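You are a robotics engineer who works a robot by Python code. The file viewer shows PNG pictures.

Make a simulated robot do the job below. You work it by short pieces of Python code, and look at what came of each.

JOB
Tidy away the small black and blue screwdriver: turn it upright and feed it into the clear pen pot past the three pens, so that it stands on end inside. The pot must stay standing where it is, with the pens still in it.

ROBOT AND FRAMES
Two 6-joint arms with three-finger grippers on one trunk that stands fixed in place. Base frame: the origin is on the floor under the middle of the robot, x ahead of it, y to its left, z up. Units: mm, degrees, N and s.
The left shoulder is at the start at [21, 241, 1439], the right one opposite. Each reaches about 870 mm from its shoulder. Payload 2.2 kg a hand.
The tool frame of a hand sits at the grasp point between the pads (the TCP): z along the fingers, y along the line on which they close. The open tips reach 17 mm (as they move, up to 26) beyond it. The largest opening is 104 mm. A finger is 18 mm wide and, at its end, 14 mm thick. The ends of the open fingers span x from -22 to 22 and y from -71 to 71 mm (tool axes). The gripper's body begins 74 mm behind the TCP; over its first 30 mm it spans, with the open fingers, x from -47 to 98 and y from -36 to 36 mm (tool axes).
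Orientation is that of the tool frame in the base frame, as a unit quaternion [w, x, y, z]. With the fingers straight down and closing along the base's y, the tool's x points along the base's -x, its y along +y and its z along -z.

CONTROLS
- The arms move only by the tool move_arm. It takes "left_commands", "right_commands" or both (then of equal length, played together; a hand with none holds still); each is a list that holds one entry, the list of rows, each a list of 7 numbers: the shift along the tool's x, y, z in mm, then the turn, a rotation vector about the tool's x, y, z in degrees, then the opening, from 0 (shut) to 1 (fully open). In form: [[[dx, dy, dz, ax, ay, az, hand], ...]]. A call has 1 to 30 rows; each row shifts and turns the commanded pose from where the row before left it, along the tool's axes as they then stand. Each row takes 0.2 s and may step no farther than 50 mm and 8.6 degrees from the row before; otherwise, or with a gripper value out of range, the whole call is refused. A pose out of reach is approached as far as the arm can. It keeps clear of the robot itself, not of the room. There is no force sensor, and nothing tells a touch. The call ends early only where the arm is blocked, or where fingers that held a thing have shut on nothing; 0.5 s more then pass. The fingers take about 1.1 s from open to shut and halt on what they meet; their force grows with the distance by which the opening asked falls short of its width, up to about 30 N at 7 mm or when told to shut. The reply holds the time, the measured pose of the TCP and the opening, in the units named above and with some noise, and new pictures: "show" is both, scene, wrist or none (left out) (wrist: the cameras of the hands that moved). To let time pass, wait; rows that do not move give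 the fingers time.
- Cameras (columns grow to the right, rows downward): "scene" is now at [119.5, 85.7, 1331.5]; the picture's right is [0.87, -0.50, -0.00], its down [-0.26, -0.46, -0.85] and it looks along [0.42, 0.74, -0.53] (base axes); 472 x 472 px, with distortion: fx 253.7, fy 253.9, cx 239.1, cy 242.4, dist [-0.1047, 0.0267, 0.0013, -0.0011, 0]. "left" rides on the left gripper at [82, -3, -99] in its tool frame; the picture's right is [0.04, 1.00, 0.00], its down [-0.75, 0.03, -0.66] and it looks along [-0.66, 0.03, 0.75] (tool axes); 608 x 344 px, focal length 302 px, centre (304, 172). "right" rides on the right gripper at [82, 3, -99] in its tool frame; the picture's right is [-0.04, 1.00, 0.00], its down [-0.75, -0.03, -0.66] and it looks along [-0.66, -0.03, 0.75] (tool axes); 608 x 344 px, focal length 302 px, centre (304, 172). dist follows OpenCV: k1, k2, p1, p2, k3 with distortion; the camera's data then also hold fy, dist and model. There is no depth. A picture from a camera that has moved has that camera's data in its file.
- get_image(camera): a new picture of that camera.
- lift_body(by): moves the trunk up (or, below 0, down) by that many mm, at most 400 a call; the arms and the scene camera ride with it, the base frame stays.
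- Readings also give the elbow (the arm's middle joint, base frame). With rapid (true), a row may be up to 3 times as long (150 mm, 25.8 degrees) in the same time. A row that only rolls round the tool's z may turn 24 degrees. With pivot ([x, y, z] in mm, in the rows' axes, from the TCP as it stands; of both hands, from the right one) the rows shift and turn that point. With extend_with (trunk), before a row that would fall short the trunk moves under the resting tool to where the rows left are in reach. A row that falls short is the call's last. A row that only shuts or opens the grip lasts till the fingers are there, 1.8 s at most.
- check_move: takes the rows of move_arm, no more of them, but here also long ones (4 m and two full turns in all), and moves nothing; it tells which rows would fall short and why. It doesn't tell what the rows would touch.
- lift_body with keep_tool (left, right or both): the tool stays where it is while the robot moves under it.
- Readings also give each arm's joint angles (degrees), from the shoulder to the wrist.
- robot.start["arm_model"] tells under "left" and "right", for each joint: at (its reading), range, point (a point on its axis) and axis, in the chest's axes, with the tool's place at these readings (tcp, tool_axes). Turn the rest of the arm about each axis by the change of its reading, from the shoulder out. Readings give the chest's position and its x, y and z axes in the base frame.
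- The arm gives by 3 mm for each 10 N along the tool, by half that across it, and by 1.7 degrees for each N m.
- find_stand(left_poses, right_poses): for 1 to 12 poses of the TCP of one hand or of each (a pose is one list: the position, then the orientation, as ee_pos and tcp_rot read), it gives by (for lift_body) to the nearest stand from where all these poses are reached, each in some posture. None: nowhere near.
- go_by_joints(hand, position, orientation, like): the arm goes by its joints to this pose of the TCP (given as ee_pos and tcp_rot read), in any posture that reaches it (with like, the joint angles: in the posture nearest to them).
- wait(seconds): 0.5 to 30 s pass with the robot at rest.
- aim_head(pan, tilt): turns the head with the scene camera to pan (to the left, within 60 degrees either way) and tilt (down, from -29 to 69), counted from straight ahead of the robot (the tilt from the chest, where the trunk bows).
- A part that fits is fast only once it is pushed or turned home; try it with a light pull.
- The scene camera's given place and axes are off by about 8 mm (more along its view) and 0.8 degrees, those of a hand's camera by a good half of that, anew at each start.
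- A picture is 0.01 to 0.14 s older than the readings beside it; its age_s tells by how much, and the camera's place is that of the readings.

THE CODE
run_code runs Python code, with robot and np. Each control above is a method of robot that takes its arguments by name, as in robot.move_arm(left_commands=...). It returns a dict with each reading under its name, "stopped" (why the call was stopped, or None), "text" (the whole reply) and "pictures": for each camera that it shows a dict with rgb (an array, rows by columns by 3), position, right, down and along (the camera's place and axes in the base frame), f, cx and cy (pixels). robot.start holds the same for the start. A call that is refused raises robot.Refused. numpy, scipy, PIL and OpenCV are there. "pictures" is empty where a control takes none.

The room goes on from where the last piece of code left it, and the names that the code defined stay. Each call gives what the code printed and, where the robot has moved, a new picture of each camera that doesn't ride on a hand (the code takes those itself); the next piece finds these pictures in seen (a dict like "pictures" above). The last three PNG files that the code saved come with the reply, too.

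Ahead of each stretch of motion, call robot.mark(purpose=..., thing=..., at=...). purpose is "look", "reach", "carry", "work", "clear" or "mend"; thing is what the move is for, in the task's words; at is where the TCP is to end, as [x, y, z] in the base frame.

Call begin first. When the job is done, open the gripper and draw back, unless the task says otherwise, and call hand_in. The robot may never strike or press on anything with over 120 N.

Request:
begin()

```text
The code runs in /workdir/runs/start0.
time: 0.0
left_ee_pos: [267.5, 413.6, 1048.7]
left_tcp_rot: [0.0, 0.0, 1.0, 0.001]
left_finger_gap: 104.0
left_joint angles: [-28.3, 77.4, 0.0, 127.0, 62.9, -74.6, 37.5]
left_elbow: [12.7, 577.2, 1361.6]
right_ee_pos: [400.9, -242.1, 984.6]
right_tcp_rot: [0.0, 0.001, 1.0, 0.0]
right_finger_gap: 103.8
right_joint angles: [8.0, 0.0, 0.0, 105.1, 0.0, -112.9, 0.0]
right_elbow: [98.3, -240.1, 1105.1]
trunk travel left (down, up): [-631.0, 111.0]
chest position: [0.9, 0.5, 1438.2]
chest axes: [[1.0, 0.0, -0.0028], [0.0, 1.0, -0.0002], [0.0028, 0.0002, 1.0]]
head pan, tilt: [60.2, 31.9]
at 0 s; pictures: scene
```

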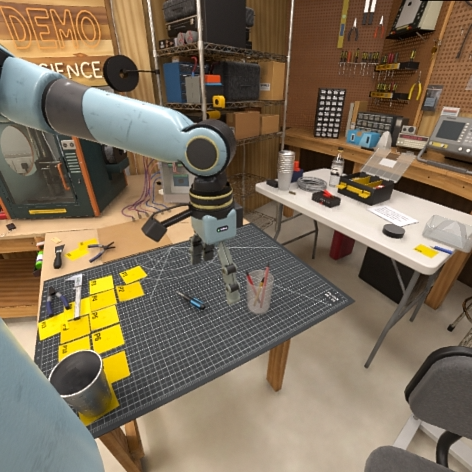

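```python
from PIL import Image
import cv2, json
print(robot.start.keys())
print(robot.start["arm_model"])
def save(p,name,scale=1,crop=None):
    im=Image.fromarray(p['rgb'].astype(np.uint8))
    if crop: im=im.crop(crop)
    if scale!=1: im=im.resize((int(im.width*scale),int(im.height*scale)),Image.LANCZOS)
    im.save(name)
r=robot.get_image(camera='scene'); S0=r['pictures']['scene']
print({k:v for k,v in S0.items() if k!='rgb'})
r=robot.get_image(camera='left'); L0=r['pictures']['left']
print({k:v for k,v in L0.items() if k!='rgb'})
print(r['text'])
save(S0,'s.png',2); save(S0,'s2.png',6,(160,220,310,340)); save(L0,'l.png',2)
```

```text
dict_keys(['stopped', 'text', 'time', 'left_ee_pos', 'left_tcp_rot', 'left_finger_gap', 'left_joint angles', 'left_elbow', 'right_ee_pos', 'right_tcp_rot', 'right_finger_gap', 'right_joint angles', 'right_elbow', 'trunk travel left (down, up)', 'chest position', 'chest axes', 'head pan, tilt', 'pictures', 'arm_model'])
{'left': {'at': [-28.33, 77.42, 0.0, 126.99, 62.86, -74.59, 37.51], 'range': [[-66.0, 170.0], [-23.0, 147.0], [0.0, 0.0], [2.0, 144.0], [-164.0, 164.0], [-115.0, 115.0], [-172.0, 172.0]], 'point': [[19.7, 170.0, 0.3], [19.7, 241.0, 0.3], [9.0, 341.5, -19.4], [11.0, 575.9, -79.9], [102.2, 540.1, -120.0], [267.1, 413.6, -176.7], [267.2, 413.6, -231.7]], 'axis': [[0.0, -1.0, -0.0002], [0.8803, 0.0001, -0.4743], [0.0, 0.0, 0.0], [-0.463, -0.2176, -0.8592], [-0.7653, 0.5872, 0.2636], [-0.6091, -0.7931, -0.0017], [-0.0028, 0.0, 1.0]], 'slides': [False, False, False, False, False, False, False], 'tcp': [267.6, 413.6, -388.9], 'tool_axes': [[-1.0, 0.0002, -0.0028], [0.0002, 1.0, 0.0], [0.0028, 0.0, -1.0]]}, 'right': {'at': [8.01, 0.0, 0.0, 105.05, 0.0, -112.91, 0.0], 'range': [[-66.0, 170.0], [-23.0, 147.0], [0.0, 0.0], [2.0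, 144.0], [-164.0, 164.0], [-115.0, 115.0], [-172.0, 172.0]], 'point': [[19.7, -170.4, 0.2], [19.7, -241.4, 0.2], [34.0, -241.4, -101.7], [97.7, -241.4, -335.4], [202.9, -241.4, -323.6], [401.1, -241.4, -239.2], [401.2, -241.4, -294.2]], 'axis': [[0.0, -1.0, -0.0002], [-0.9902, 0.0, -0.1395], [0.0, 0.0, 0.0], [0.0, -1.0, -0.0002], [0.92, -0.0001, 0.3919], [0.0, -1.0, -0.0001], [0.0029, 0.0001, -1.0]], 'slides': [False, False, False, False, False, False, False], 'tcp': [401.7, -241.4, -451.4], 'tool_axes': [[-1.0, 0.0, -0.0029], [0.0, 1.0, 0.0001], [0.0029, 0.0001, -1.0]]}}
{'position': array([ 119.5,   85.7, 1331.5]), 'right': array([ 8.674e-01, -4.976e-01, -1.000e-04]), 'down': array([-0.2633, -0.4588, -0.8486]), 'along': array([ 0.4222,  0.7361, -0.529 ]), 'f': 253.7, 'cx': 239.1, 'cy': 242.4, 'fy': 253.9, 'dist': array([-0.1047,  0.0267,  0.0013, -0.0011,  0.    ]), 'model': 'radial', 'age_s': 0.02}
{'position': array([ 186. ,  409.9, 1147.2]), 'right': array([-0.0397,  0.9992, -0.0013]), 'down': array([0.754 , 0.0308, 0.6561]), 'along': array([ 0.6557,  0.0251, -0.7547]), 'f': 302.2, 'cx': 304.0, 'cy': 172.0, 'age_s': 0.019}
taken
at 0 s; pictures: s.png, s2.png, l.png
```

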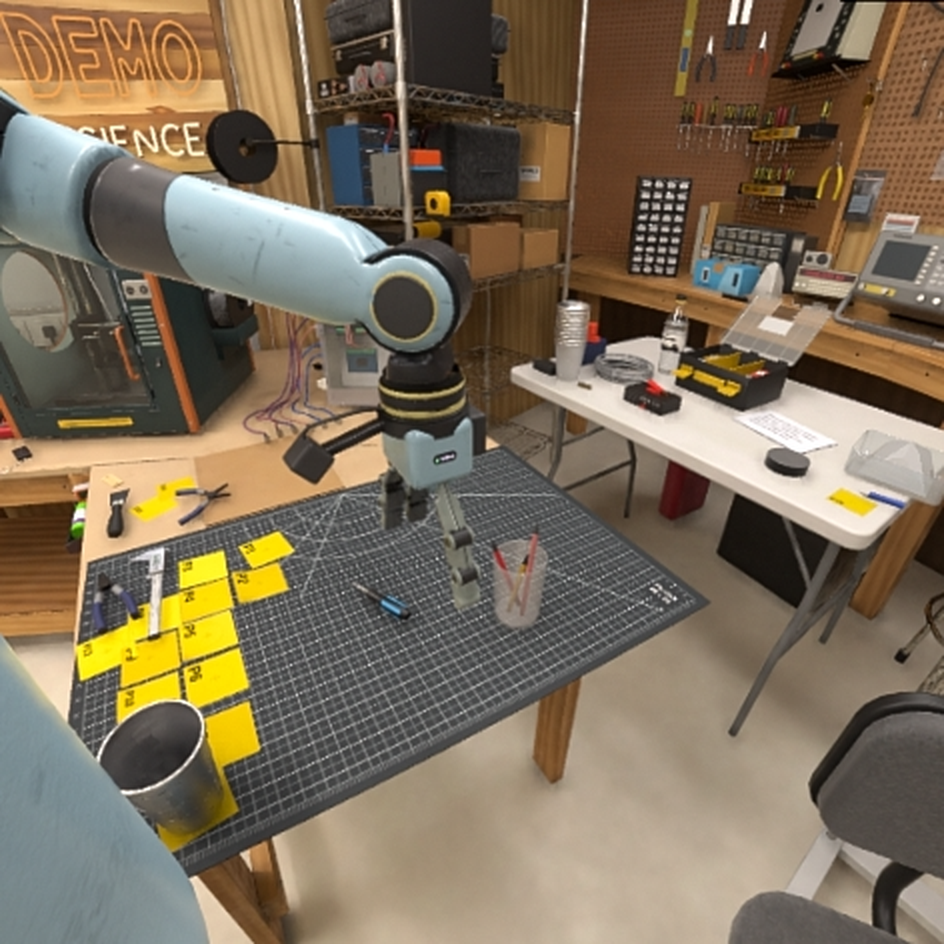

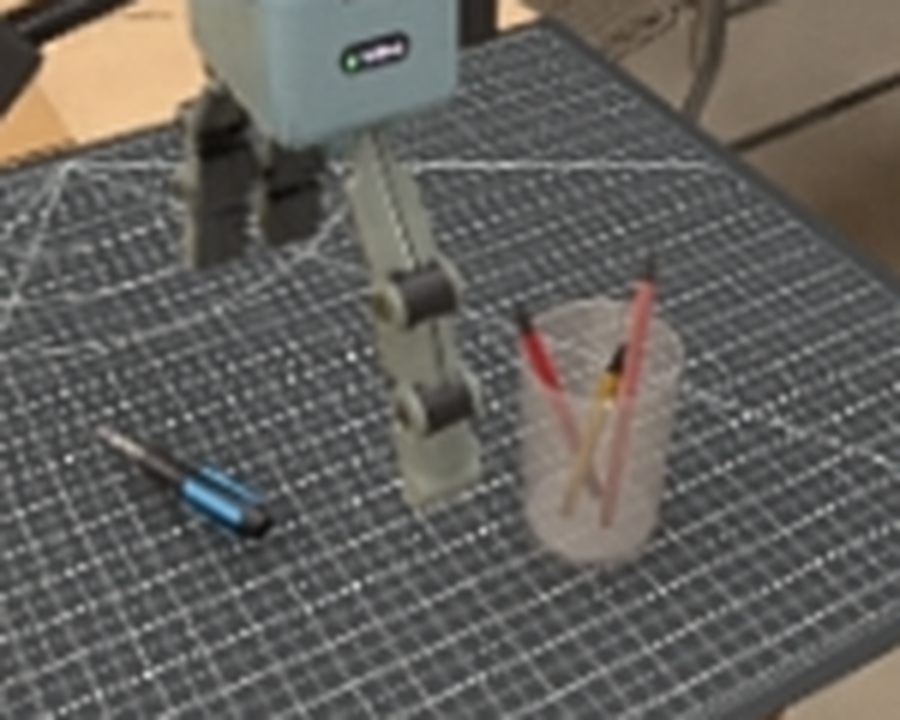

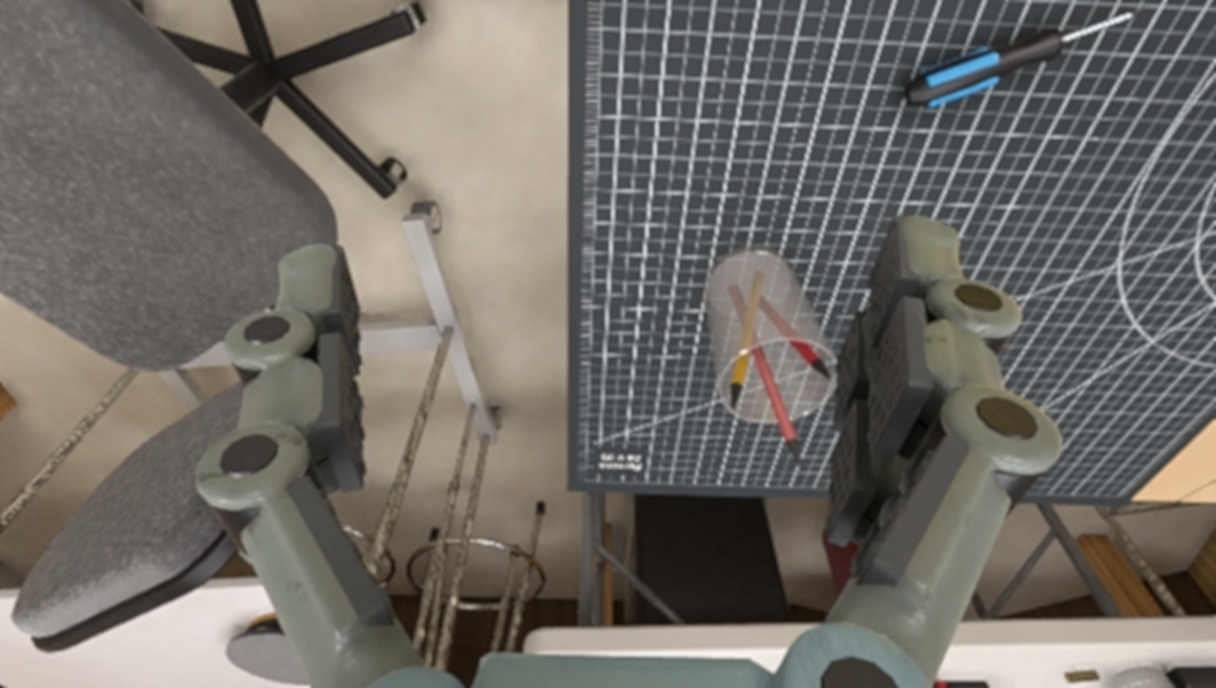

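```python
from scipy.spatial.transform import Rotation as Rot
def ray(p,u,v):
    if 'dist' in p:
        K=np.array([[p['f'],0,p['cx']],[0,p.get('fy',p['f']),p['cy']],[0,0,1]])
        x,y=cv2.undistortPoints(np.array([[[u,v]]],float),K,np.array(p['dist']))[0,0]
    else:
        x=(u-p['cx'])/p['f']; y=(v-p['cy'])/p['f']
    d=x*np.array(p['right'])+y*np.array(p['down'])+np.array(p['along'])
    return np.array(p['position'],float),d/np.linalg.norm(d)
def proj(p,X):
    d=np.array(X,float)-np.array(p['position'])
    c=np.array([d@p['right'],d@p['down'],d@p['along']])
    if 'dist' in p:
        K=np.array([[p['f'],0,p['cx']],[0,p.get('fy',p['f']),p['cy']],[0,0,1]])
        return cv2.projectPoints(c.reshape(1,1,3),np.zeros(3),np.zeros(3),K,np.array(p['dist']))[0].ravel()
    return np.array([p['cx']+p['f']*c[0]/c[2],p['cy']+p['f']*c[1]/c[2]])
def tri(*rays):
    A=np.zeros((3,3));b=np.zeros(3)
    for o,d in rays:
        M=np.eye(3)-np.outer(d,d);A+=M;b+=M@o
    X=np.linalg.solve(A,b)
    return X,[round(float(np.linalg.norm(np.cross(X-o,d))),1) for o,d in rays]
def onz(p,u,v,z):
    o,d=ray(p,u,v); return o+d*(z-o[2])/d[2]
def zoom(p,name,box,s,grid=10):
    from PIL import ImageDraw
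    im=Image.fromarray(p['rgb'].astype(np.uint8)).crop(box)
    im=im.resize((im.width*s,im.height*s),Image.BICUBIC)
    d=ImageDraw.Draw(im)
    for u in range((box[0]//grid+1)*grid,box[2],grid):
        x=(u-box[0]+.5)*s; d.line([(x,0),(x,8)],fill='yellow'); d.text((x+2,8),str(u),fill='yellow')
    for v in range((box[1]//grid+1)*grid,box[3],grid):
        y=(v-box[1]+.5)*s; d.line([(0,y),(8,y)],fill='yellow'); d.text((10,y-4),str(v),fill='yellow')
    im.save(name)
zoom(S0,'a.png',(170,280,220,320),18)
zoom(L0,'b.png',(440,0,580,70),8)
zoom(L0,'c.png',(340,110,440,245),8)
```

```text
at 0 s; pictures: a.png, b.png, c.png
```

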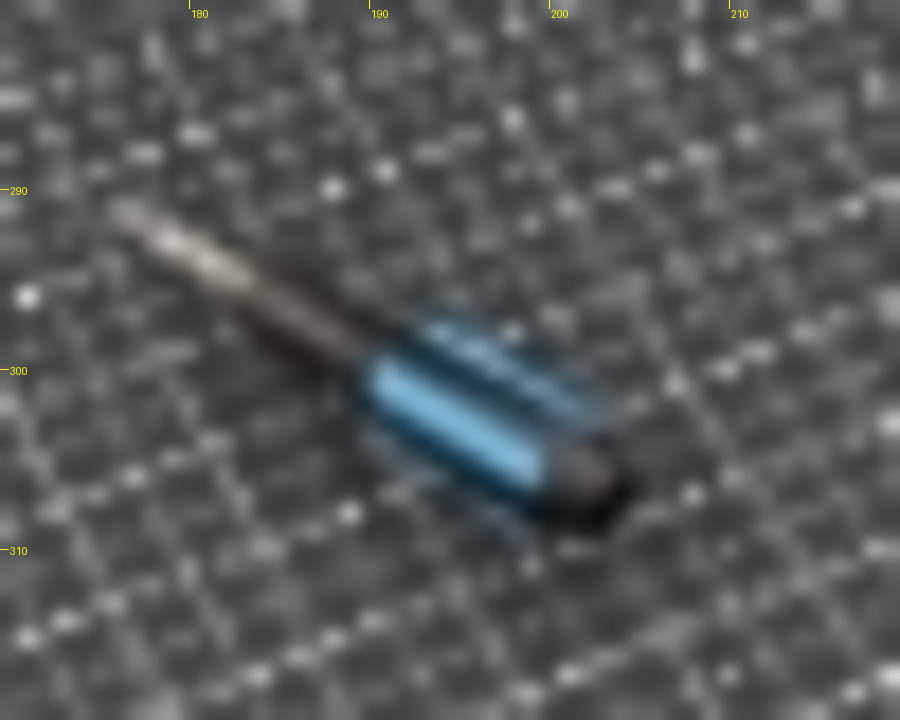

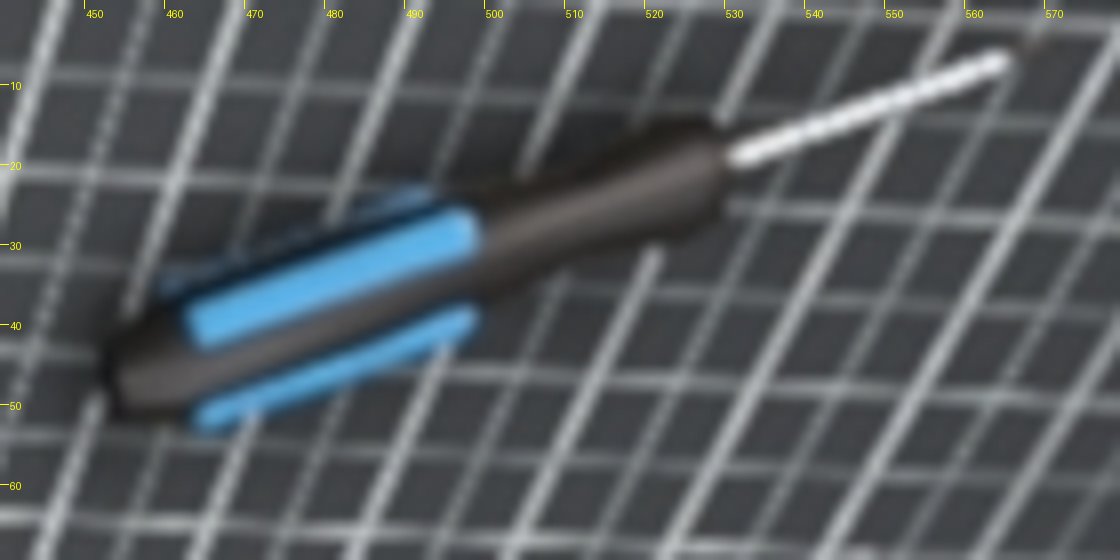

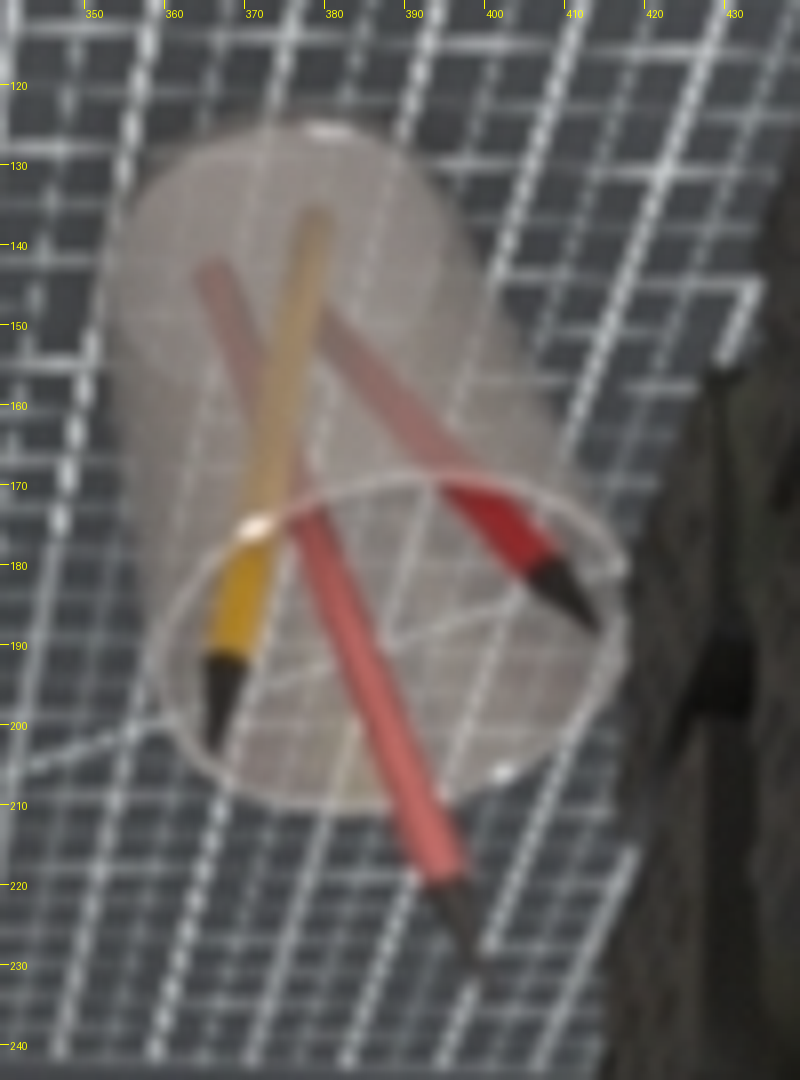

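```python
def avgimg(cam,n=8):
    ps=[robot.get_image(camera=cam)['pictures'][cam] for _ in range(n)]
    p=dict(ps[-1]); p['rgb']=np.mean([q['rgb'].astype(float) for q in ps],0)
    for k in ['position','right','down','along']:
        p[k]=np.mean([q[k] for q in ps],0)
    return p
S0=avgimg('scene');L0=avgimg('left')
zoom(S0,'a.png',(235,255,290,320),16)
zoom(S0,'b.png',(20,220,370,460),3,20)
print('butt',tri(ray(S0,203.2,307),ray(L0,453,46.5)))
print('shaft end',tri(ray(S0,176,291),ray(L0,565,7)))
print('corner',tri(ray(S0,355,301),ray(L0,284,245)))
```

```text
butt (array([290.66992086, 581.37302207, 796.45738837]), [5.3, 5.3])
shaft end (array([246.35291126, 688.9345937 , 790.54059549]), [6.7, 6.7])
corner (array([709.21854361, 388.17900722, 773.45853612]), [2.3, 2.3])
at 0 s; pictures: a.png, b.png
```

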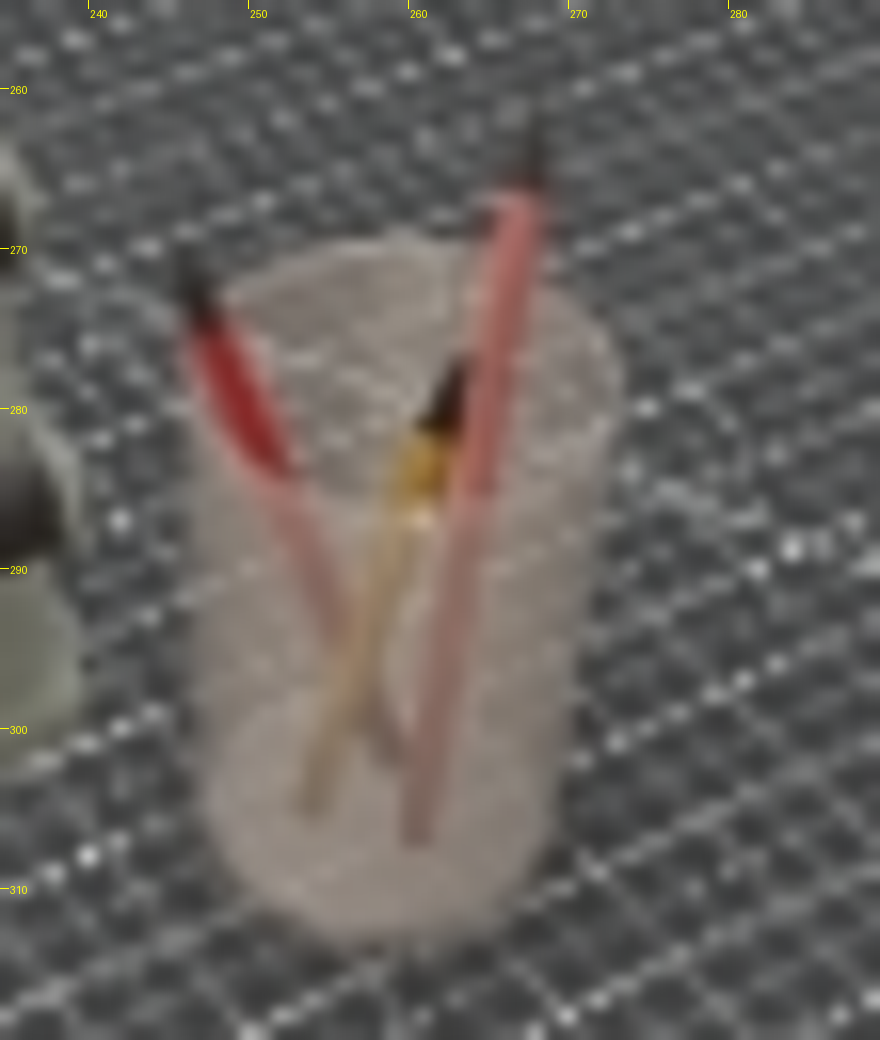

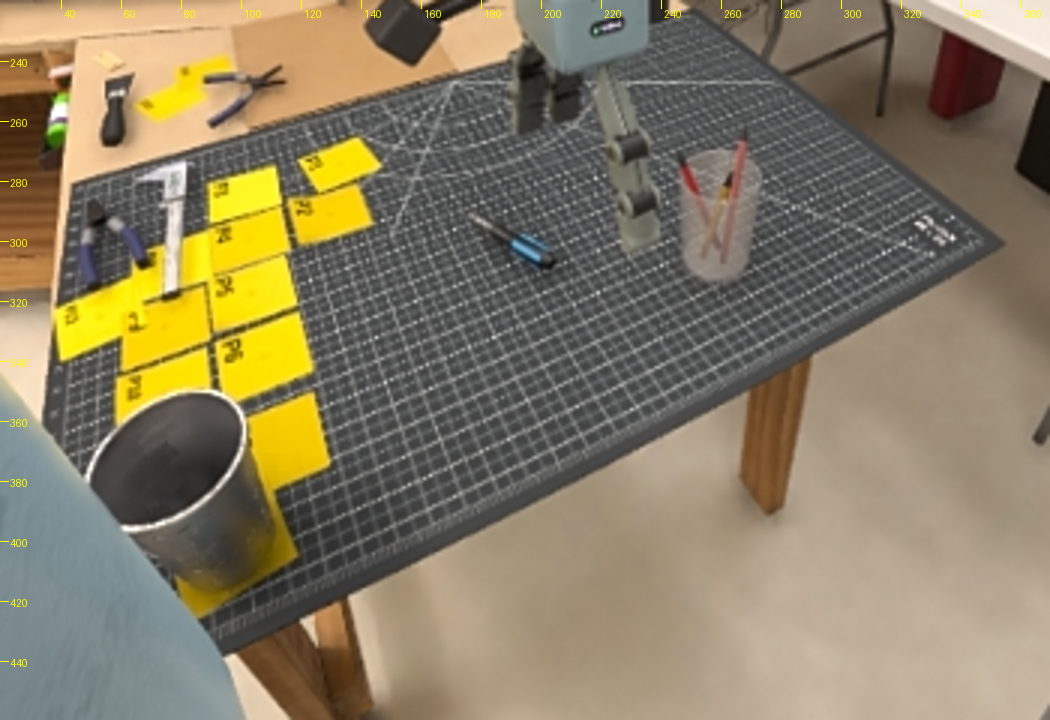

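```python
np.set_printoptions(precision=1,suppress=True)
pts={'red tip':((245.8,270),(414,188)),'red base':((247,275),(407.5,180.5)),
'yel tip':((263.5,276.5),(366,204)),'yel base':((262,281.5),(367.5,191)),'yel bot':((253.7,305.5),(379,135.5)),
'pink tip':((268,261),(400,232)),'pink base':((267,266.3),(395,219.5)),'pink bot':((260.3,307.3),(365.5,142)),
'rim c':((259.7,277.6),(388,189.7)),'bot c':((258,304.5),(374,142))}
for k,(a,b) in pts.items(): print(k,tri(ray(S0,*a),ray(L0,*b)))
def ortho(p,z,x0,x1,y0,y1,s=2):
    xs=np.arange(x1,x0,-1/s); ys=np.arange(y1,y0,-1/s)
    Y,X=np.meshgrid(ys,xs)
    P=np.stack([X,Y,np.full_like(X,z)],-1)-np.array(p['position'])
    c=np.stack([P@p['right'],P@p['down'],P@p['along']],-1)
    x=c[...,0]/c[...,2];y=c[...,1]/c[...,2]
    if 'dist' in p:
        k1,k2,p1,p2,k3=p['dist'];r2=x*x+y*y;f=1+k1*r2+k2*r2*r2
        x,y=x*f+2*p1*x*y+p2*(r2+2*x*x),y*f+p1*(r2+2*y*y)+2*p2*x*y
    u=p['cx']+p['f']*x;v=p['cy']+p.get('fy',p['f'])*y
    return cv2.remap(p['rgb'].astype(np.uint8),u.astype(np.float32),v.astype(np.float32),cv2.INTER_CUBIC)
Image.fromarray(ortho(L0,780,150,750,350,950,1.6)).save('a.png')
Image.fromarray(ortho(S0,780,-250,750,300,1100,1)).save('b.png')
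```

```text
red tip (array([395.1, 529.9, 923.4]), [1.9, 1.9])
red base (array([398.4, 527.9, 907.6]), [2.6, 2.6])
yel tip (array([420. , 484.7, 924. ]), [2.1, 2.1])
yel base (array([420. , 489.6, 903.8]), [2.1, 2.1])
yel bot (array([423.9, 526.1, 783.5]), [3.4, 3.4])
pink tip (array([468. , 533.7, 923.1]), [1.6, 1.6])
pink base (array([463.2, 530. , 908.7]), [1.2, 1.2])
pink bot (array([434.8, 508.1, 786. ]), [2.9, 2.9])
rim c (array([432.9, 519.1, 888.9]), [1.1, 1.1])
bot c (array([434.7, 520.6, 786. ]), [2.5, 2.5])
at 0 s; pictures: a.png, b.png
```

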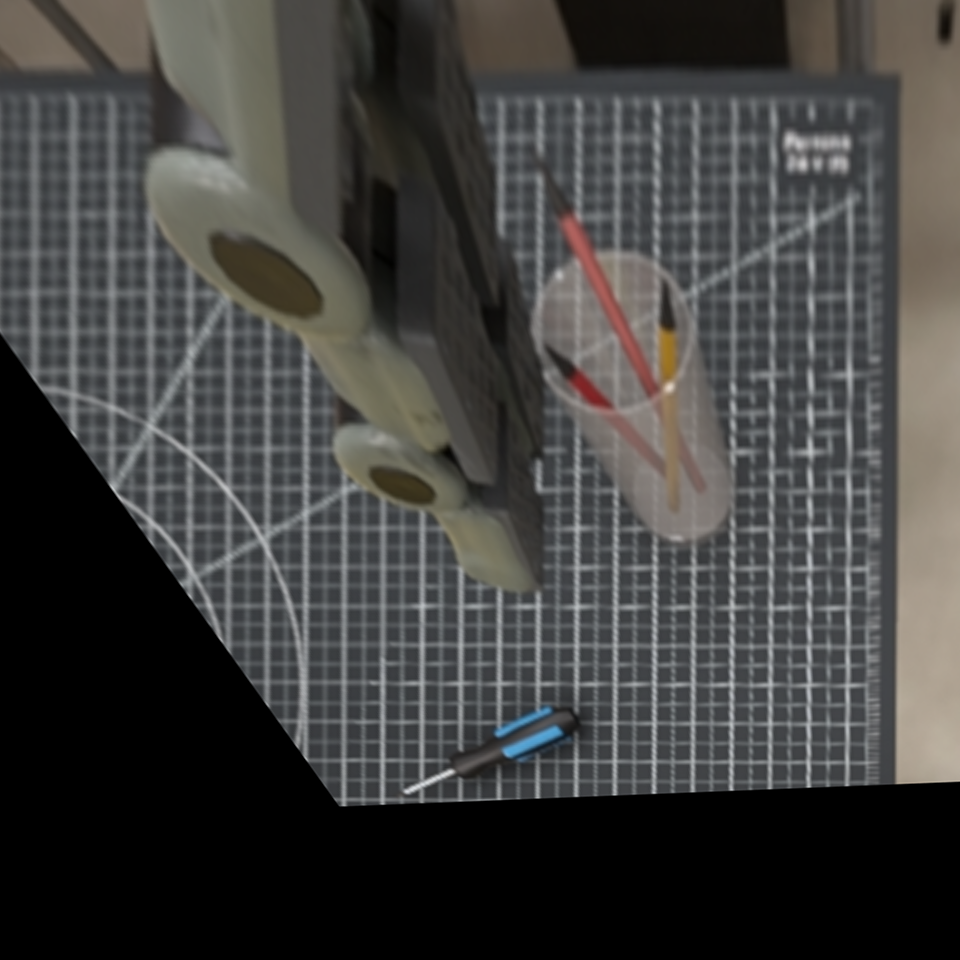

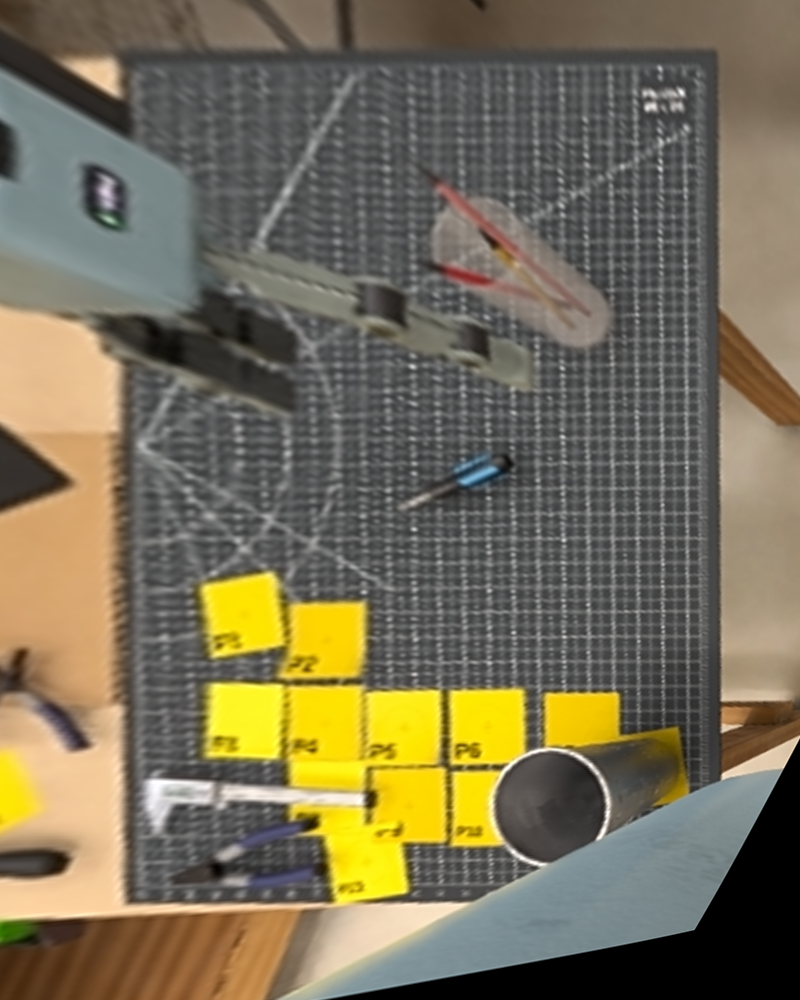

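```python
def Rq(q): return Rot.from_quat([q[1],q[2],q[3],q[0]]).as_matrix()
def qR(R):
    q=Rot.from_matrix(R).as_quat(); return [float(q[3]),float(q[0]),float(q[1]),float(q[2])]
def hd(a): return np.array([np.cos(np.radians(a)),np.sin(np.radians(a)),0])
def Rdown(a):
    x=-hd(a);z=np.array([0,0,-1.]);return np.stack([x,np.cross(z,x),z],1)
def Rlev(a,pitch=0):
    z=hd(a)*np.cos(np.radians(pitch))+np.array([0,0,-np.sin(np.radians(pitch))])
    x=hd(a)*np.sin(np.radians(pitch))+np.array([0,0,np.cos(np.radians(pitch))])
    return np.stack([x,np.cross(z,x),z],1)
AM=robot.start['arm_model']['left']
def fk(q):
    R=np.eye(3);t=np.zeros(3);ps=[]
    for i in range(7):
        a=np.array(AM['axis'][i]);p=np.array(AM['point'][i])
        ps.append(R@p+t)
        if i==2: continue
        Ri=Rot.from_rotvec(a/np.linalg.norm(a)*np.radians(q[i]-AM['at'][i])).as_matrix()
        t=R@(p-Ri@p)+t;R=R@Ri
    return R@np.array(AM['tcp'])+t,R@np.array(AM['tool_axes']).T,ps
from scipy.optimize import least_squares
lo=np.array([r[0] for r in AM['range']]);hi=np.array([r[1] for r in AM['range']]);idx=[0,1,3,4,5,6]
def ik(P,R,q0,chest=np.array([0.9,0.5,1438.2]),CA=np.eye(3)):
    Pc=CA@(np.array(P)-chest);Rc=CA@R
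    def f(x):
        q=np.zeros(7);q[idx]=x;p,r,_=fk(q)
        return np.r_[p-Pc,300*Rot.from_matrix(r@Rc.T).as_rotvec()]
    s=least_squares(f,np.clip(np.array(q0,float)[idx],lo[idx]+.1,hi[idx]-.1),bounds=(lo[idx],hi[idx]))
    q=np.zeros(7);q[idx]=s.x
    return q,np.linalg.norm(s.fun)
rng=np.random.default_rng(0)
def allik(P,R,dz=0,n=12):
    out=[]
    for _ in range(n):
        q,e=ik(P,R,rng.uniform(lo,hi),np.array([0.9,0.5,1438.2+dz]))
        if e<1 and not any(np.abs(q-o).max()<3 for o in out): out.append(q)
    return out
G=[288,605,808]
for dz in [0,-150,-300]:
    print('grasp',dz,allik(G,Rdown(113.5),dz))
for a,P in [(-87,[433,558,915]),(-66,[425,556,915]),(-50,[420,552,915]),(136,[461,492,915]),(120,[457,489,915]),(100,[448,485,915])]:
    r=robot.find_stand(left_poses=[G+qR(Rdown(113.5)),P+qR(Rlev(a)),[P[0],P[1],1040]+qR(Rlev(a))])
    print(a,r['text'])
    for dz in [0,-150,-300]:
        print('   ',dz,allik(P,Rlev(a),dz,8))
```

```text
grasp 0 [array([  -0.3,   41.1,    0. ,   54.2, -132.8,   63.6,  -91.9])]
grasp -150 [array([ -20.4,   66.5,    0. ,   85.9, -112. ,   68. ,  -70.6]), array([-20.4,  66.5,   0. ,  85.8,  68. , -68. , 109.4])]
grasp -300 []
-87 by: None
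    0 []
    -150 []
    -300 []
-66 by: None
    0 []
    -150 []
    -300 [array([ 21.5,  57.5,   0. ,  40.7, -39.9, 106. , -98.4])]
-50 by: None
    0 []
    -150 [array([  17.8,   47.3,    0. ,   24.9,  -42. ,   97.6, -117.4])]
    -300 [array([ -13.8,   71.9,    0. ,   66.4,   -5.5,   74.8, -110.6])]
136 by: None
    0 []
    -150 []
    -300 []
120 by: None
    0 []
    -150 [array([  47.3,    5.6,    0. ,   16.8,  -74.8, -111.6,  -62.3]), array([ 47.2,   5.6,   0. ,  17. , 105.1, 111.6, 117.6])]
    -300 []
100 by: -100.0
    0 []
    -150 [array([21.3,  3.8,  0. , 62.1, 94.5, 98.2, 96.5]), array([ 21.4,   3.8,   0. ,  62.1, -85.5, -98.1, -83.5])]
    -300 [array([  22.1,    5.2,    0. ,   88.2,  -88.3,  -99.2, -110.6])]
at 0 s; pictures: scene
```

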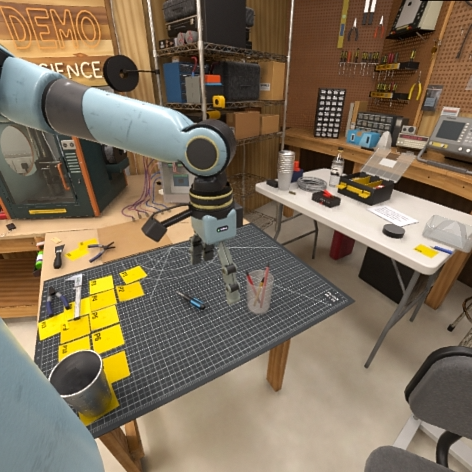

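```python
C=np.array([433,519,0.])
for a in [-80,-70,-60,-50,-30,0,30,60,90,100,110,120,130]:
    for pitch in [0,15]:
        R=Rlev(a,pitch);P=C-20*hd(a)+[0,0,915]-18*R[:,2]
        r=robot.find_stand(left_poses=[list(P)+qR(R),list(P+[0,0,115])+qR(R)])
        s=''
        for dz in [-50,-150,-250]:
            best=min([ik(P,R,q0,np.array([0.9,0.5,1438.2+dz])) for q0 in ([20,10,0,60,-80,-90,-80],[10,50,0,50,140,-90,80],[-20,30,0,90,-140,-50,0])],key=lambda t:round(t[1],1))
            s+=f' | {dz}: {best[0][idx].round(0)} {best[1]:.0f}'
        print(a,pitch,r['text'],s)
```

```text
-80 0 by: -500.0  | -50: [  31.   43.   11.  -73.  113. -130.] 114 | -150: [  29.   47.   21.  -64.  115. -118.] 72 | -250: [  27.   52.   35.  -51.  115. -103.] 45
-80 15 by: -500.0  | -50: [  35.   44.   11.  -86.  107. -133.] 80 | -150: [  41.   48.   12.  -86.  115. -126.] 39 | -250: [  31.   54.   36.  -67.  115. -105.] 22
-70 0 by: None  | -50: [  27.   43.   11.  -65.  108. -129.] 91 | -150: [  33.   47.   11.  -64.  115. -122.] 43 | -250: [  30.   52.   26.  -53.  115. -107.] 9
-70 15 by: -300.0  | -50: [  31.   44.   11.  -78.  103. -130.] 57 | -150: [  39.   48.   11.  -80.  111. -124.] 14 | -250: [  24.   57.   41.  -58.  107. -102.] 0
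-60 0 by: None  | -50: [  24.   43.   11.  -56.  103. -129.] 66 | -150: [  30.   47.   11.  -57.  110. -122.] 17 | -250: [  11.   57.   45.  -34.   98. -105.] 0
-60 15 by: -200.0  | -50: [  28.   44.   11.  -70.   98. -128.] 33 | -150: [ 18.  52.  34. 123. -97.  68.] 0 | -250: [   2.   65.   58.  -37.   87. -100.] 0
-50 0 by: None  | -50: [ 21.  42.  11. 132. -98.  50.] 41 | -150: [  11.   49.   33.  -37.   94. -116.] 0 | -250: [ -10.   64.   61.  -14.   78. -111.] 0
-50 15 by: None  | -50: [  25.   44.   11.  -62.   93. -127.] 8 | -150: [ -2.  57.  54. 142. -77.  72.] 0 | -250: [ -24.   79.   72.   -8.   66. -112.] 0
-30 0 by: -100.0  | -50: [  3.  40.  32. 155. -78.  50.] 0 | -150: [ -9.  51.  56. 164. -66.  58.] 28 | -250: [ -55.   90.   84. -128.  -64.   25.] 5
-30 15 by: None  | -50: [ -11.   47.   57.  -29.   55. -118.] 0 | -150: [ -39.   74.   84. -164.  -41.   44.] 13 | -250: [ -48.   90.   82.   37.   51. -141.] 42
0 0 by: -100.0  | -50: [ -21.   36.   71. -160.  -38.   18.] 0 | -150: [ -35.   53.   95. -122.  -33.   -7.] 0 | -250: [-60.  90. 108. -80. -64. -21.] 20
0 15 by: 0.0  | -50: [ -28.   44.   85. -147.  -16.   11.] 0 | -150: [-46.  71. 105. -84. -30. -29.] 0 | -250: [-54.  90. 112. -67. -49. -31.] 60
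30 0 by: -100.0  | -50: [ -19.   22.   83. -107.  -37.  -44.] 0 | -150: [-27.  32. 105. -77. -40. -69.] 0 | -250: [-33.  51. 123. -55. -56. -78.] 0
30 15 by: 0.0  | -50: [-23.  27.  96. -63. -32. -81.] 0 | -150: [-29.  42. 115. -42. -46. -92.] 0 | -250: [-39.  75. 130. -28. -68. -74.] 0
60 0 by: -100.0  | -50: [ -5.   8.  76. -93. -60. -68.] 0 | -150: [-10.  11.  99. -80. -62. -89.] 0 | -250: [  -9.   15.  116.  -68.  -68. -107.] 0
60 15 by: -100.0  | -50: [ -8.  10.  90. -67. -59. -89.] 0 | -150: [ -10.   15.  109.  -55.  -68. -106.] 0 | -250: [  -6.   20.  123.  -46.  -81. -119.] 0
90 0 by: -200.0  | -50: [ 18.   3.  48. -88. -88. -66.] 0 | -150: [ 11.   4.  76. -87. -89. -88.] 0 | -250: [  12.    4.   94.  -86.  -90. -105.] 0
90 15 by: -200.0  | -50: [ 13.   4.  67. -71. -86. -80.] 0 | -150: [ 11.   5.  87. -70. -92. -98.] 0 | -250: [  14.    7.  101.  -70.  -98. -114.] 0
100 0 by: -300.0  | -50: [ 32.   3.  24. -83. -96. -56.] 0 | -150: [ 20.   4.  65. -86. -98. -84.] 0 | -250: [  19.    4.   84.  -88.  -99. -103.] 0
100 15 by: -200.0  | -50: [ 22.   4.  54. -70. -93. -74.] 0 | -150: [  18.    5.   77.  -71. -100.  -93.] 0 | -250: [  21.    6.   92.  -73. -105. -110.] 0
110 0 by: -300.0  | -50: [  41.    3.   11.  -77. -100.  -51.] 21 | -150: [  29.    4.   50.  -83. -107.  -79.] 0 | -250: [  27.    5.   72.  -88. -108.  -99.] 0
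110 15 by: -200.0  | -50: [ 33.   5.  35. -66. -99. -65.] 0 | -150: [  26.    6.   65.  -70. -107.  -87.] 0 | -250: [  28.    7.   81.  -75. -112. -105.] 0
120 0 by: -400.0  | -50: [  44.    5.   11.  -71. -105.  -52.] 46 | -150: [  43.    5.   25.  -76. -113.  -66.] 0 | -250: [  34.    7.   60.  -86. -115.  -94.] 9
120 15 by: None  | -50: [ 47.   6.  11. 120.  99. 128.] 13 | -150: [  35.    7.   51.  -66. -113.  -79.] 0 | -250: [  34.    8.   69.  -74. -115.  -97.] 25
130 0 by: -600.0  | -50: [  46.    6.   11.  -65. -109.  -51.] 71 | -150: [  53.    7.    7.  -68. -115.  -57.] 23 | -250: [  63.    9.    2.  -72. -115.  -62.] 35
130 15 by: None  | -50: [  49.    7.   11.  -54. -104.  -51.] 38 | -150: [  49.    8.   24.  -59. -115.  -64.] 2 | -250: [  68.    9.    2.  -60. -115.  -61.] 40
at 0 s; pictures: scene
```

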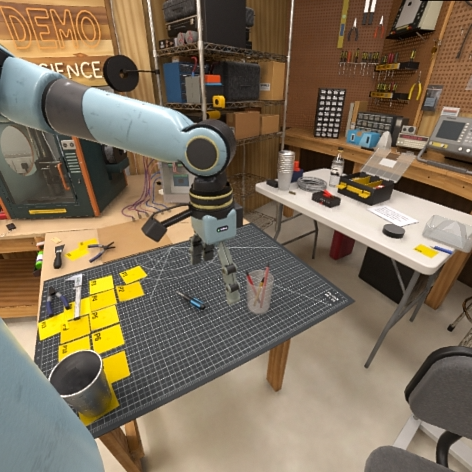

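```python
for dz in [-100,-130,-160,-190]:
    ch=np.array([0.9,0.5,1438.2+dz])
    print('dz',dz,'grasp',ik(G,Rdown(113.5),[-20,66,0,85,68,-68,109],ch)[0][idx].round(0),'pre',ik([288,605,890],Rdown(113.5),[-20,66,0,85,68,-68,109],ch)[0][idx].round(0))
    for a in [-35,-45,-55]:
        for pitch in [5,15]:
            R=Rlev(a,pitch);s=''
            for z in [915,1020]:
                P=np.array([438,541,z])-18*R[:,2]
                q,e=ik(P,R,[10,50,0,50,140,-90,80],ch); s+=f' | {q[idx].round(0)} {e:.0f}'
            print('   ',a,pitch,s)
R0=avgimg('right',2);save(R0,'r.png',2)
```

```text
dz -100 grasp [-13.  56.  78.  59. -70. 103.] pre [-28.  77.  90.  77. -62. 114.]
    -35 5  | [ -0.  47.  45. 152. -71.  61.] 0 | [-11.  60.  64. 164. -62.  67.] 20
    -35 15  | [ -7.  52.  57. 148. -60.  68.] 0 | [-18.  68.  72. 164. -52.  72.] 18
    -45 5  | [ 25.  44.  11. 129. -96.  55.] 1 | [ -6.  60.  58. 157. -73.  70.] 0
    -45 15  | [  7.  49.  41. 134. -78.  68.] 0 | [-12.  66.  66. 155. -65.  74.] 0
    -55 5  | [  28.   45.   11.  122. -101.   55.] 26 | [ 12.  54.  41. 140. -93.  73.] 0
    -55 15  | [ 31.  46.  11. 112. -98.  57.] 6 | [  6.  59.  52. 138. -84.  78.] 0
dz -130 grasp [-17.  62.  83.  64. -69. 107.] pre [-37.  90.  92.  89. -54. 116.]
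    -35 5  | [ -7.  51.  54. 157. -66.  63.] 0 | [-10.  63.  65. 164. -62.  70.] 33
    -35 15  | [-13.  57.  64. 154. -56.  69.] 0 | [-17.  71.  72. 164. -54.  74.] 31
    -45 5  | [  9.  48.  36. 142. -85.  64.] 0 | [-11.  65.  64. 164. -70.  70.] 1
    -45 15  | [  1.  54.  51. 140. -74.  71.] 0 | [-17.  73.  70. 164. -62.  73.] 2
    -55 5  | [  30.   46.   11.  121. -103.   57.] 12 | [  7.  58.  49. 146. -89.  76.] 0
    -55 15  | [ 20.  49.  29. 122. -94.  67.] 0 | [  2.  64.  58. 143. -81.  80.] 0
dz -160 grasp [-22.  69.  87.  70. -67. 111.] pre [-33.  90.  91.  89. -60. 115.]
    -35 5  | [-12.  56.  62. 164. -62.  63.] 0 | [ -9.  65.  65. 164. -63.  73.] 44
    -35 15  | [-18.  63.  70. 162. -52.  69.] 0 | [-15.  74.  72. 164. -55.  77.] 42
    -45 5  | [  2.  53.  47. 148. -80.  68.] 0 | [ -9.  67.  64. 164. -71.  73.] 12
    -45 15  | [ -4.  58.  58. 145. -70.  74.] 0 | [-16.  75.  70. 164. -64.  75.] 13
    -55 5  | [  27.   48.   18.  126. -103.   63.] 0 | [  3.  63.  55. 151. -85.  78.] 0
    -55 15  | [ 13.  53.  41. 129. -89.  72.] 0 | [ -2.  69.  62. 149. -79.  81.] 0
dz -190 grasp [-32.  82.  91.  81. -58. 115.] pre [-28.  90.  91.  90. -66. 115.]
    -35 5  | [-12.  59.  63. 164. -62.  66.] 13 | [ -7.  68.  66. 164. -64.  76.] 55
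    -35 15  | [-19.  67.  72. 164. -52.  70.] 11 | [-14.  76.  72. 164. -57.  81.] 53
    -45 5  | [ -3.  57.  55. 154. -75.  70.] 0 | [ -7.  69.  64. 164. -72.  76.] 23
    -45 15  | [ -9.  63.  64. 152. -66.  75.] 0 | [-14.  77.  70. 164. -65.  78.] 23
    -55 5  | [ 15.  52.  36. 137. -95.  71.] 0 | [ -1.  67.  60. 157. -82.  79.] 0
    -55 15  | [  8.  57.  49. 135. -86.  76.] 0 | [ -7.  74.  66. 156. -76.  81.] 0
at 0 s; pictures: r.png
```

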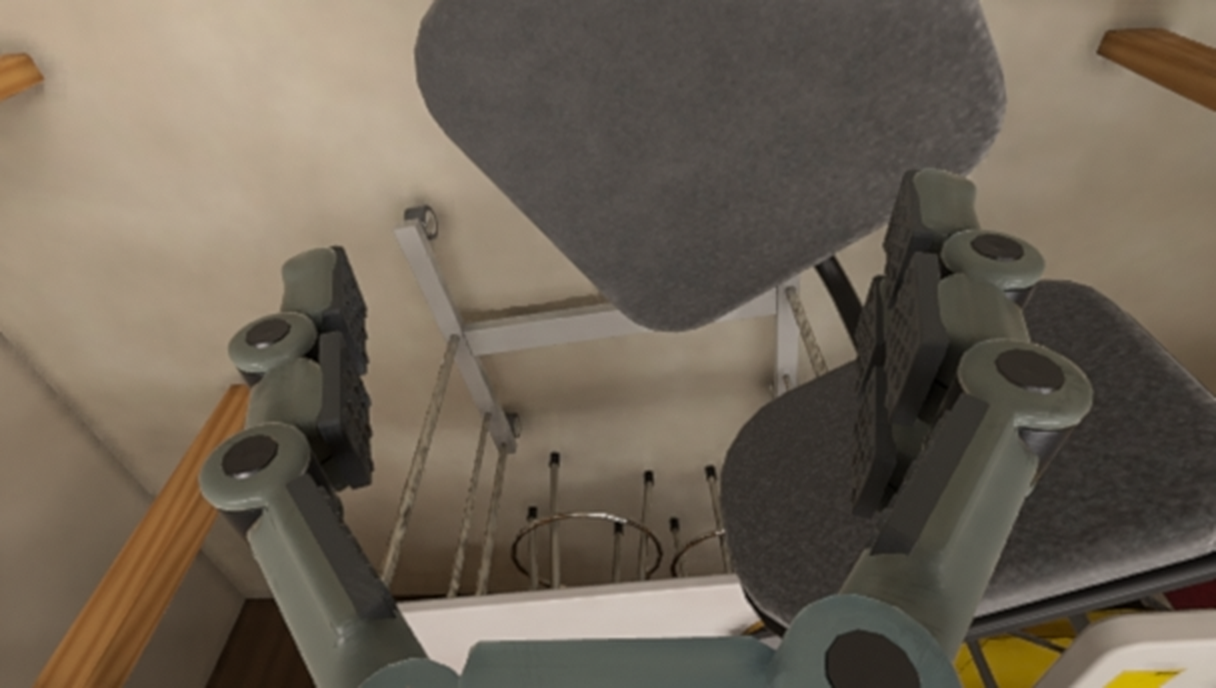

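```python
views={}
def snap(name,r):
    p=avgimg('left',6); views[name]=p
    p['P']=np.array(r['left_ee_pos']);p['R']=Rq(r['left_tcp_rot']);return p
L0['P']=np.array(robot.start['left_ee_pos']);L0['R']=Rq(robot.start['left_tcp_rot']);views['L0']=L0
robot.mark(purpose='reach',thing='small black and blue screwdriver',at=[267,414,939])
r=robot.lift_body(by=-110);print(r['text'])
L1=snap('L1',r);S1=avgimg('scene');save(L1,'l.png',2)
```

```text
time: 1.9
left_ee_pos: [266.2, 413.3, 939.2]
left_tcp_rot: [0.0, 0.0, 1.0, 0.001]
left_finger_gap: 104.0
left_joint angles: [-30.3, 81.6, 0.0, 127.6, 63.9, -70.5, 39.8]
left_elbow: [24.2, 576.4, 1268.3]
right_ee_pos: [402.0, -240.4, 877.0]
right_tcp_rot: [0.0, 0.001, 1.0, 0.0]
right_finger_gap: 103.8
right_joint angles: [8.3, 0.0, 0.0, 105.8, 0.0, -113.2, 0.0]
right_elbow: [99.1, -241.7, 993.5]
trunk travel left (down, up): [-521.0, 221.0]
chest position: [4.4, 0.6, 1329.5]
chest axes: [[0.9999, 0.0, -0.015], [0.0, 1.0, -0.0001], [0.015, 0.0001, 0.9999]]
head pan, tilt: [60.2, 31.9]
at 2 s; pictures: scene, l.png
```

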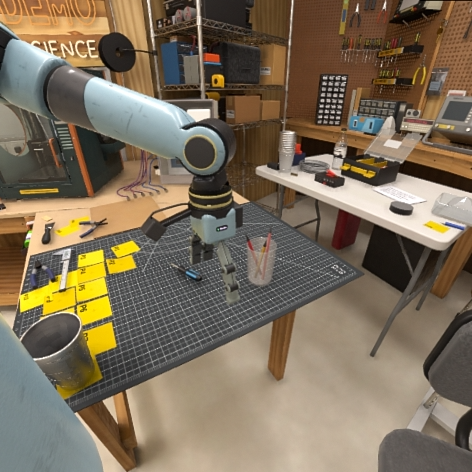

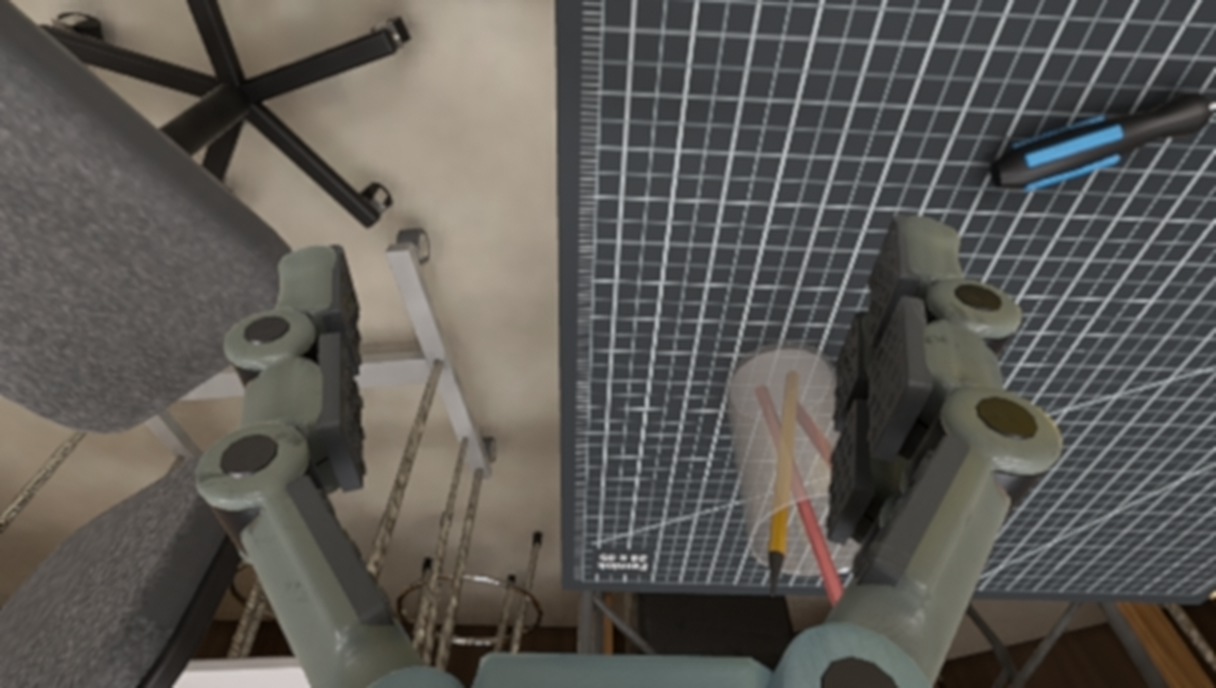

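```python
def ncc(a,b):
    a=cv2.cvtColor(a,cv2.COLOR_RGB2GRAY).astype(float);b=cv2.cvtColor(b,cv2.COLOR_RGB2GRAY).astype(float)
    a-=a.mean();b-=b.mean();return (a*b).sum()/np.sqrt((a*a).sum()*(b*b).sum())
print([(z,round(ncc(ortho(L0,z,260,380,395,520),ortho(L1,z,260,380,395,520)),2)) for z in range(760,802,3)])
print('butt',tri(ray(L0,453,46.5),ray(L1,497,87)), 'front',tri(ray(L0,530,20.5),ray(L1,604,54.5)))
print(onz(L0,453,46.5,790),onz(L1,497,87,790),onz(L0,570,5.5,790),onz(L0,530,20.5,790))
from scipy.spatial.transform import Slerp
def state(r): return np.array(r['left_ee_pos']),Rq(r['left_tcp_rot'])
def rows_from(P,R,poses):
    rows=[]
    for p,Rn,g in poses:
        rows.append([float(v) for v in np.r_[R.T@(p-P),np.degrees(Rot.from_matrix(R.T@Rn).as_rotvec()),g]]);P,R=p,Rn
    return rows
def sim(r,poses,every=1):
    q=np.array(r['left_joint angles'])
    for i,(p,Rn,g) in enumerate(poses):
        q,e=ik(p,Rn,q,np.array(r['chest position']),np.array(r['chest axes']))
        if i%every==0 or i==len(poses)-1: print(i,p,q[idx].round(0),round(e,1))
def Rg(a,t): return Rdown(a)@Rot.from_rotvec([0,-np.radians(t),0]).as_matrix()
print(Rg(113.5,8)*10)
P,R=state(r)
Rp=Rg(113.5,8); Pp=np.array([292,603,808])-60*Rp[:,2]
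N=18;poses=[]
for i in range(1,N+1):
    s=i/N; e=0.5*s+0.5*(3*s*s-2*s**3)
    p=P+(Pp-P)*e
    poses.append((p,Rg(113.5*e,8*e),1-0.5*s))
sim(r,poses)
rows=rows_from(P,R,poses)
print(robot.check_move(left_commands=[rows])['text'])
```

```text
[(760, np.float64(0.71)), (763, np.float64(0.74)), (766, np.float64(0.74)), (769, np.float64(0.73)), (772, np.float64(0.71)), (775, np.float64(0.67)), (778, np.float64(0.62)), (781, np.float64(0.56)), (784, np.float64(0.5)), (787, np.float64(0.44)), (790, np.float64(0.38)), (793, np.float64(0.32)), (796, np.float64(0.26)), (799, np.float64(0.22))]
butt (array([302. , 591.9, 777.1]), [0.3, 0.3]) front (array([268.8, 665.8, 780.9]), [1.0, 1.0])
[298.3 585.4 790. ] [296.  583.1 790. ] [251.6 693.7 790. ] [267.7 659.2 790. ]
[[ 3.9 -9.2 -0.6]
 [-9.1 -4.   1.3]
 [-1.4  0.  -9.9]]
0 [267.1 419.2 936.9] [-36.  90. 127.  66. -61.  47.] 0.1
1 [268.3 426.5 934. ] [-36.  90. 126.  66. -60.  50.] 2.0
2 [269.7 435.2 930.6] [-37.  90. 124.  66. -60.  55.] 3.8
3 [271.3 445.  926.7] [-37.  90. 123.  66. -59.  59.] 5.5
4 [273.  455.8 922.5] [-38.  90. 121.  66. -57.  65.] 6.8
5 [274.8 467.2 917.9] [-38.  90. 119.  66. -56.  70.] 7.5
6 [276.8 479.3 913.2] [-39.  90. 117.  66. -55.  76.] 7.6
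7 [278.7 491.7 908.3] [-39.  90. 115.  66. -54.  83.] 6.9
8 [280.8 504.3 903.3] [-40.  90. 113.  67. -53.  89.] 5.4
9 [282.8 516.9 898.3] [-40.  90. 111.  67. -53.  95.] 3.2
10 [284.8 529.4 893.4] [-41.  90. 109.  68. -52. 101.] 0.2
11 [286.7 541.4 888.7] [-33.  81. 106.  64. -61. 102.] 0.0
12 [288.5 552.9 884.2] [-29.  76. 104.  63. -65. 105.] 0.0
13 [290.3 563.6 879.9] [-26.  73. 101.  61. -69. 108.] 0.0
14 [291.8 573.4 876.1] [-24.  70.  99.  60. -71. 111.] 0.0
15 [293.2 582.1 872.6] [-21.  68.  96.  59. -73. 114.] 0.0
16 [294.4 589.5 869.7] [-19.  67.  94.  58. -75. 116.] 0.0
17 [295.3 595.3 867.4] [-18.  65.  93.  57. -76. 118.] 0.0
left hand would fall short: row 2, 4 (row 2: the arm can't take that pose from this posture; short by 6.0 mm and 2.0 degrees; another posture of the arm reaches the last pose; with extend_with the robot looks for a place from which the rows are in reach)
at 2 s; pictures: scene
```

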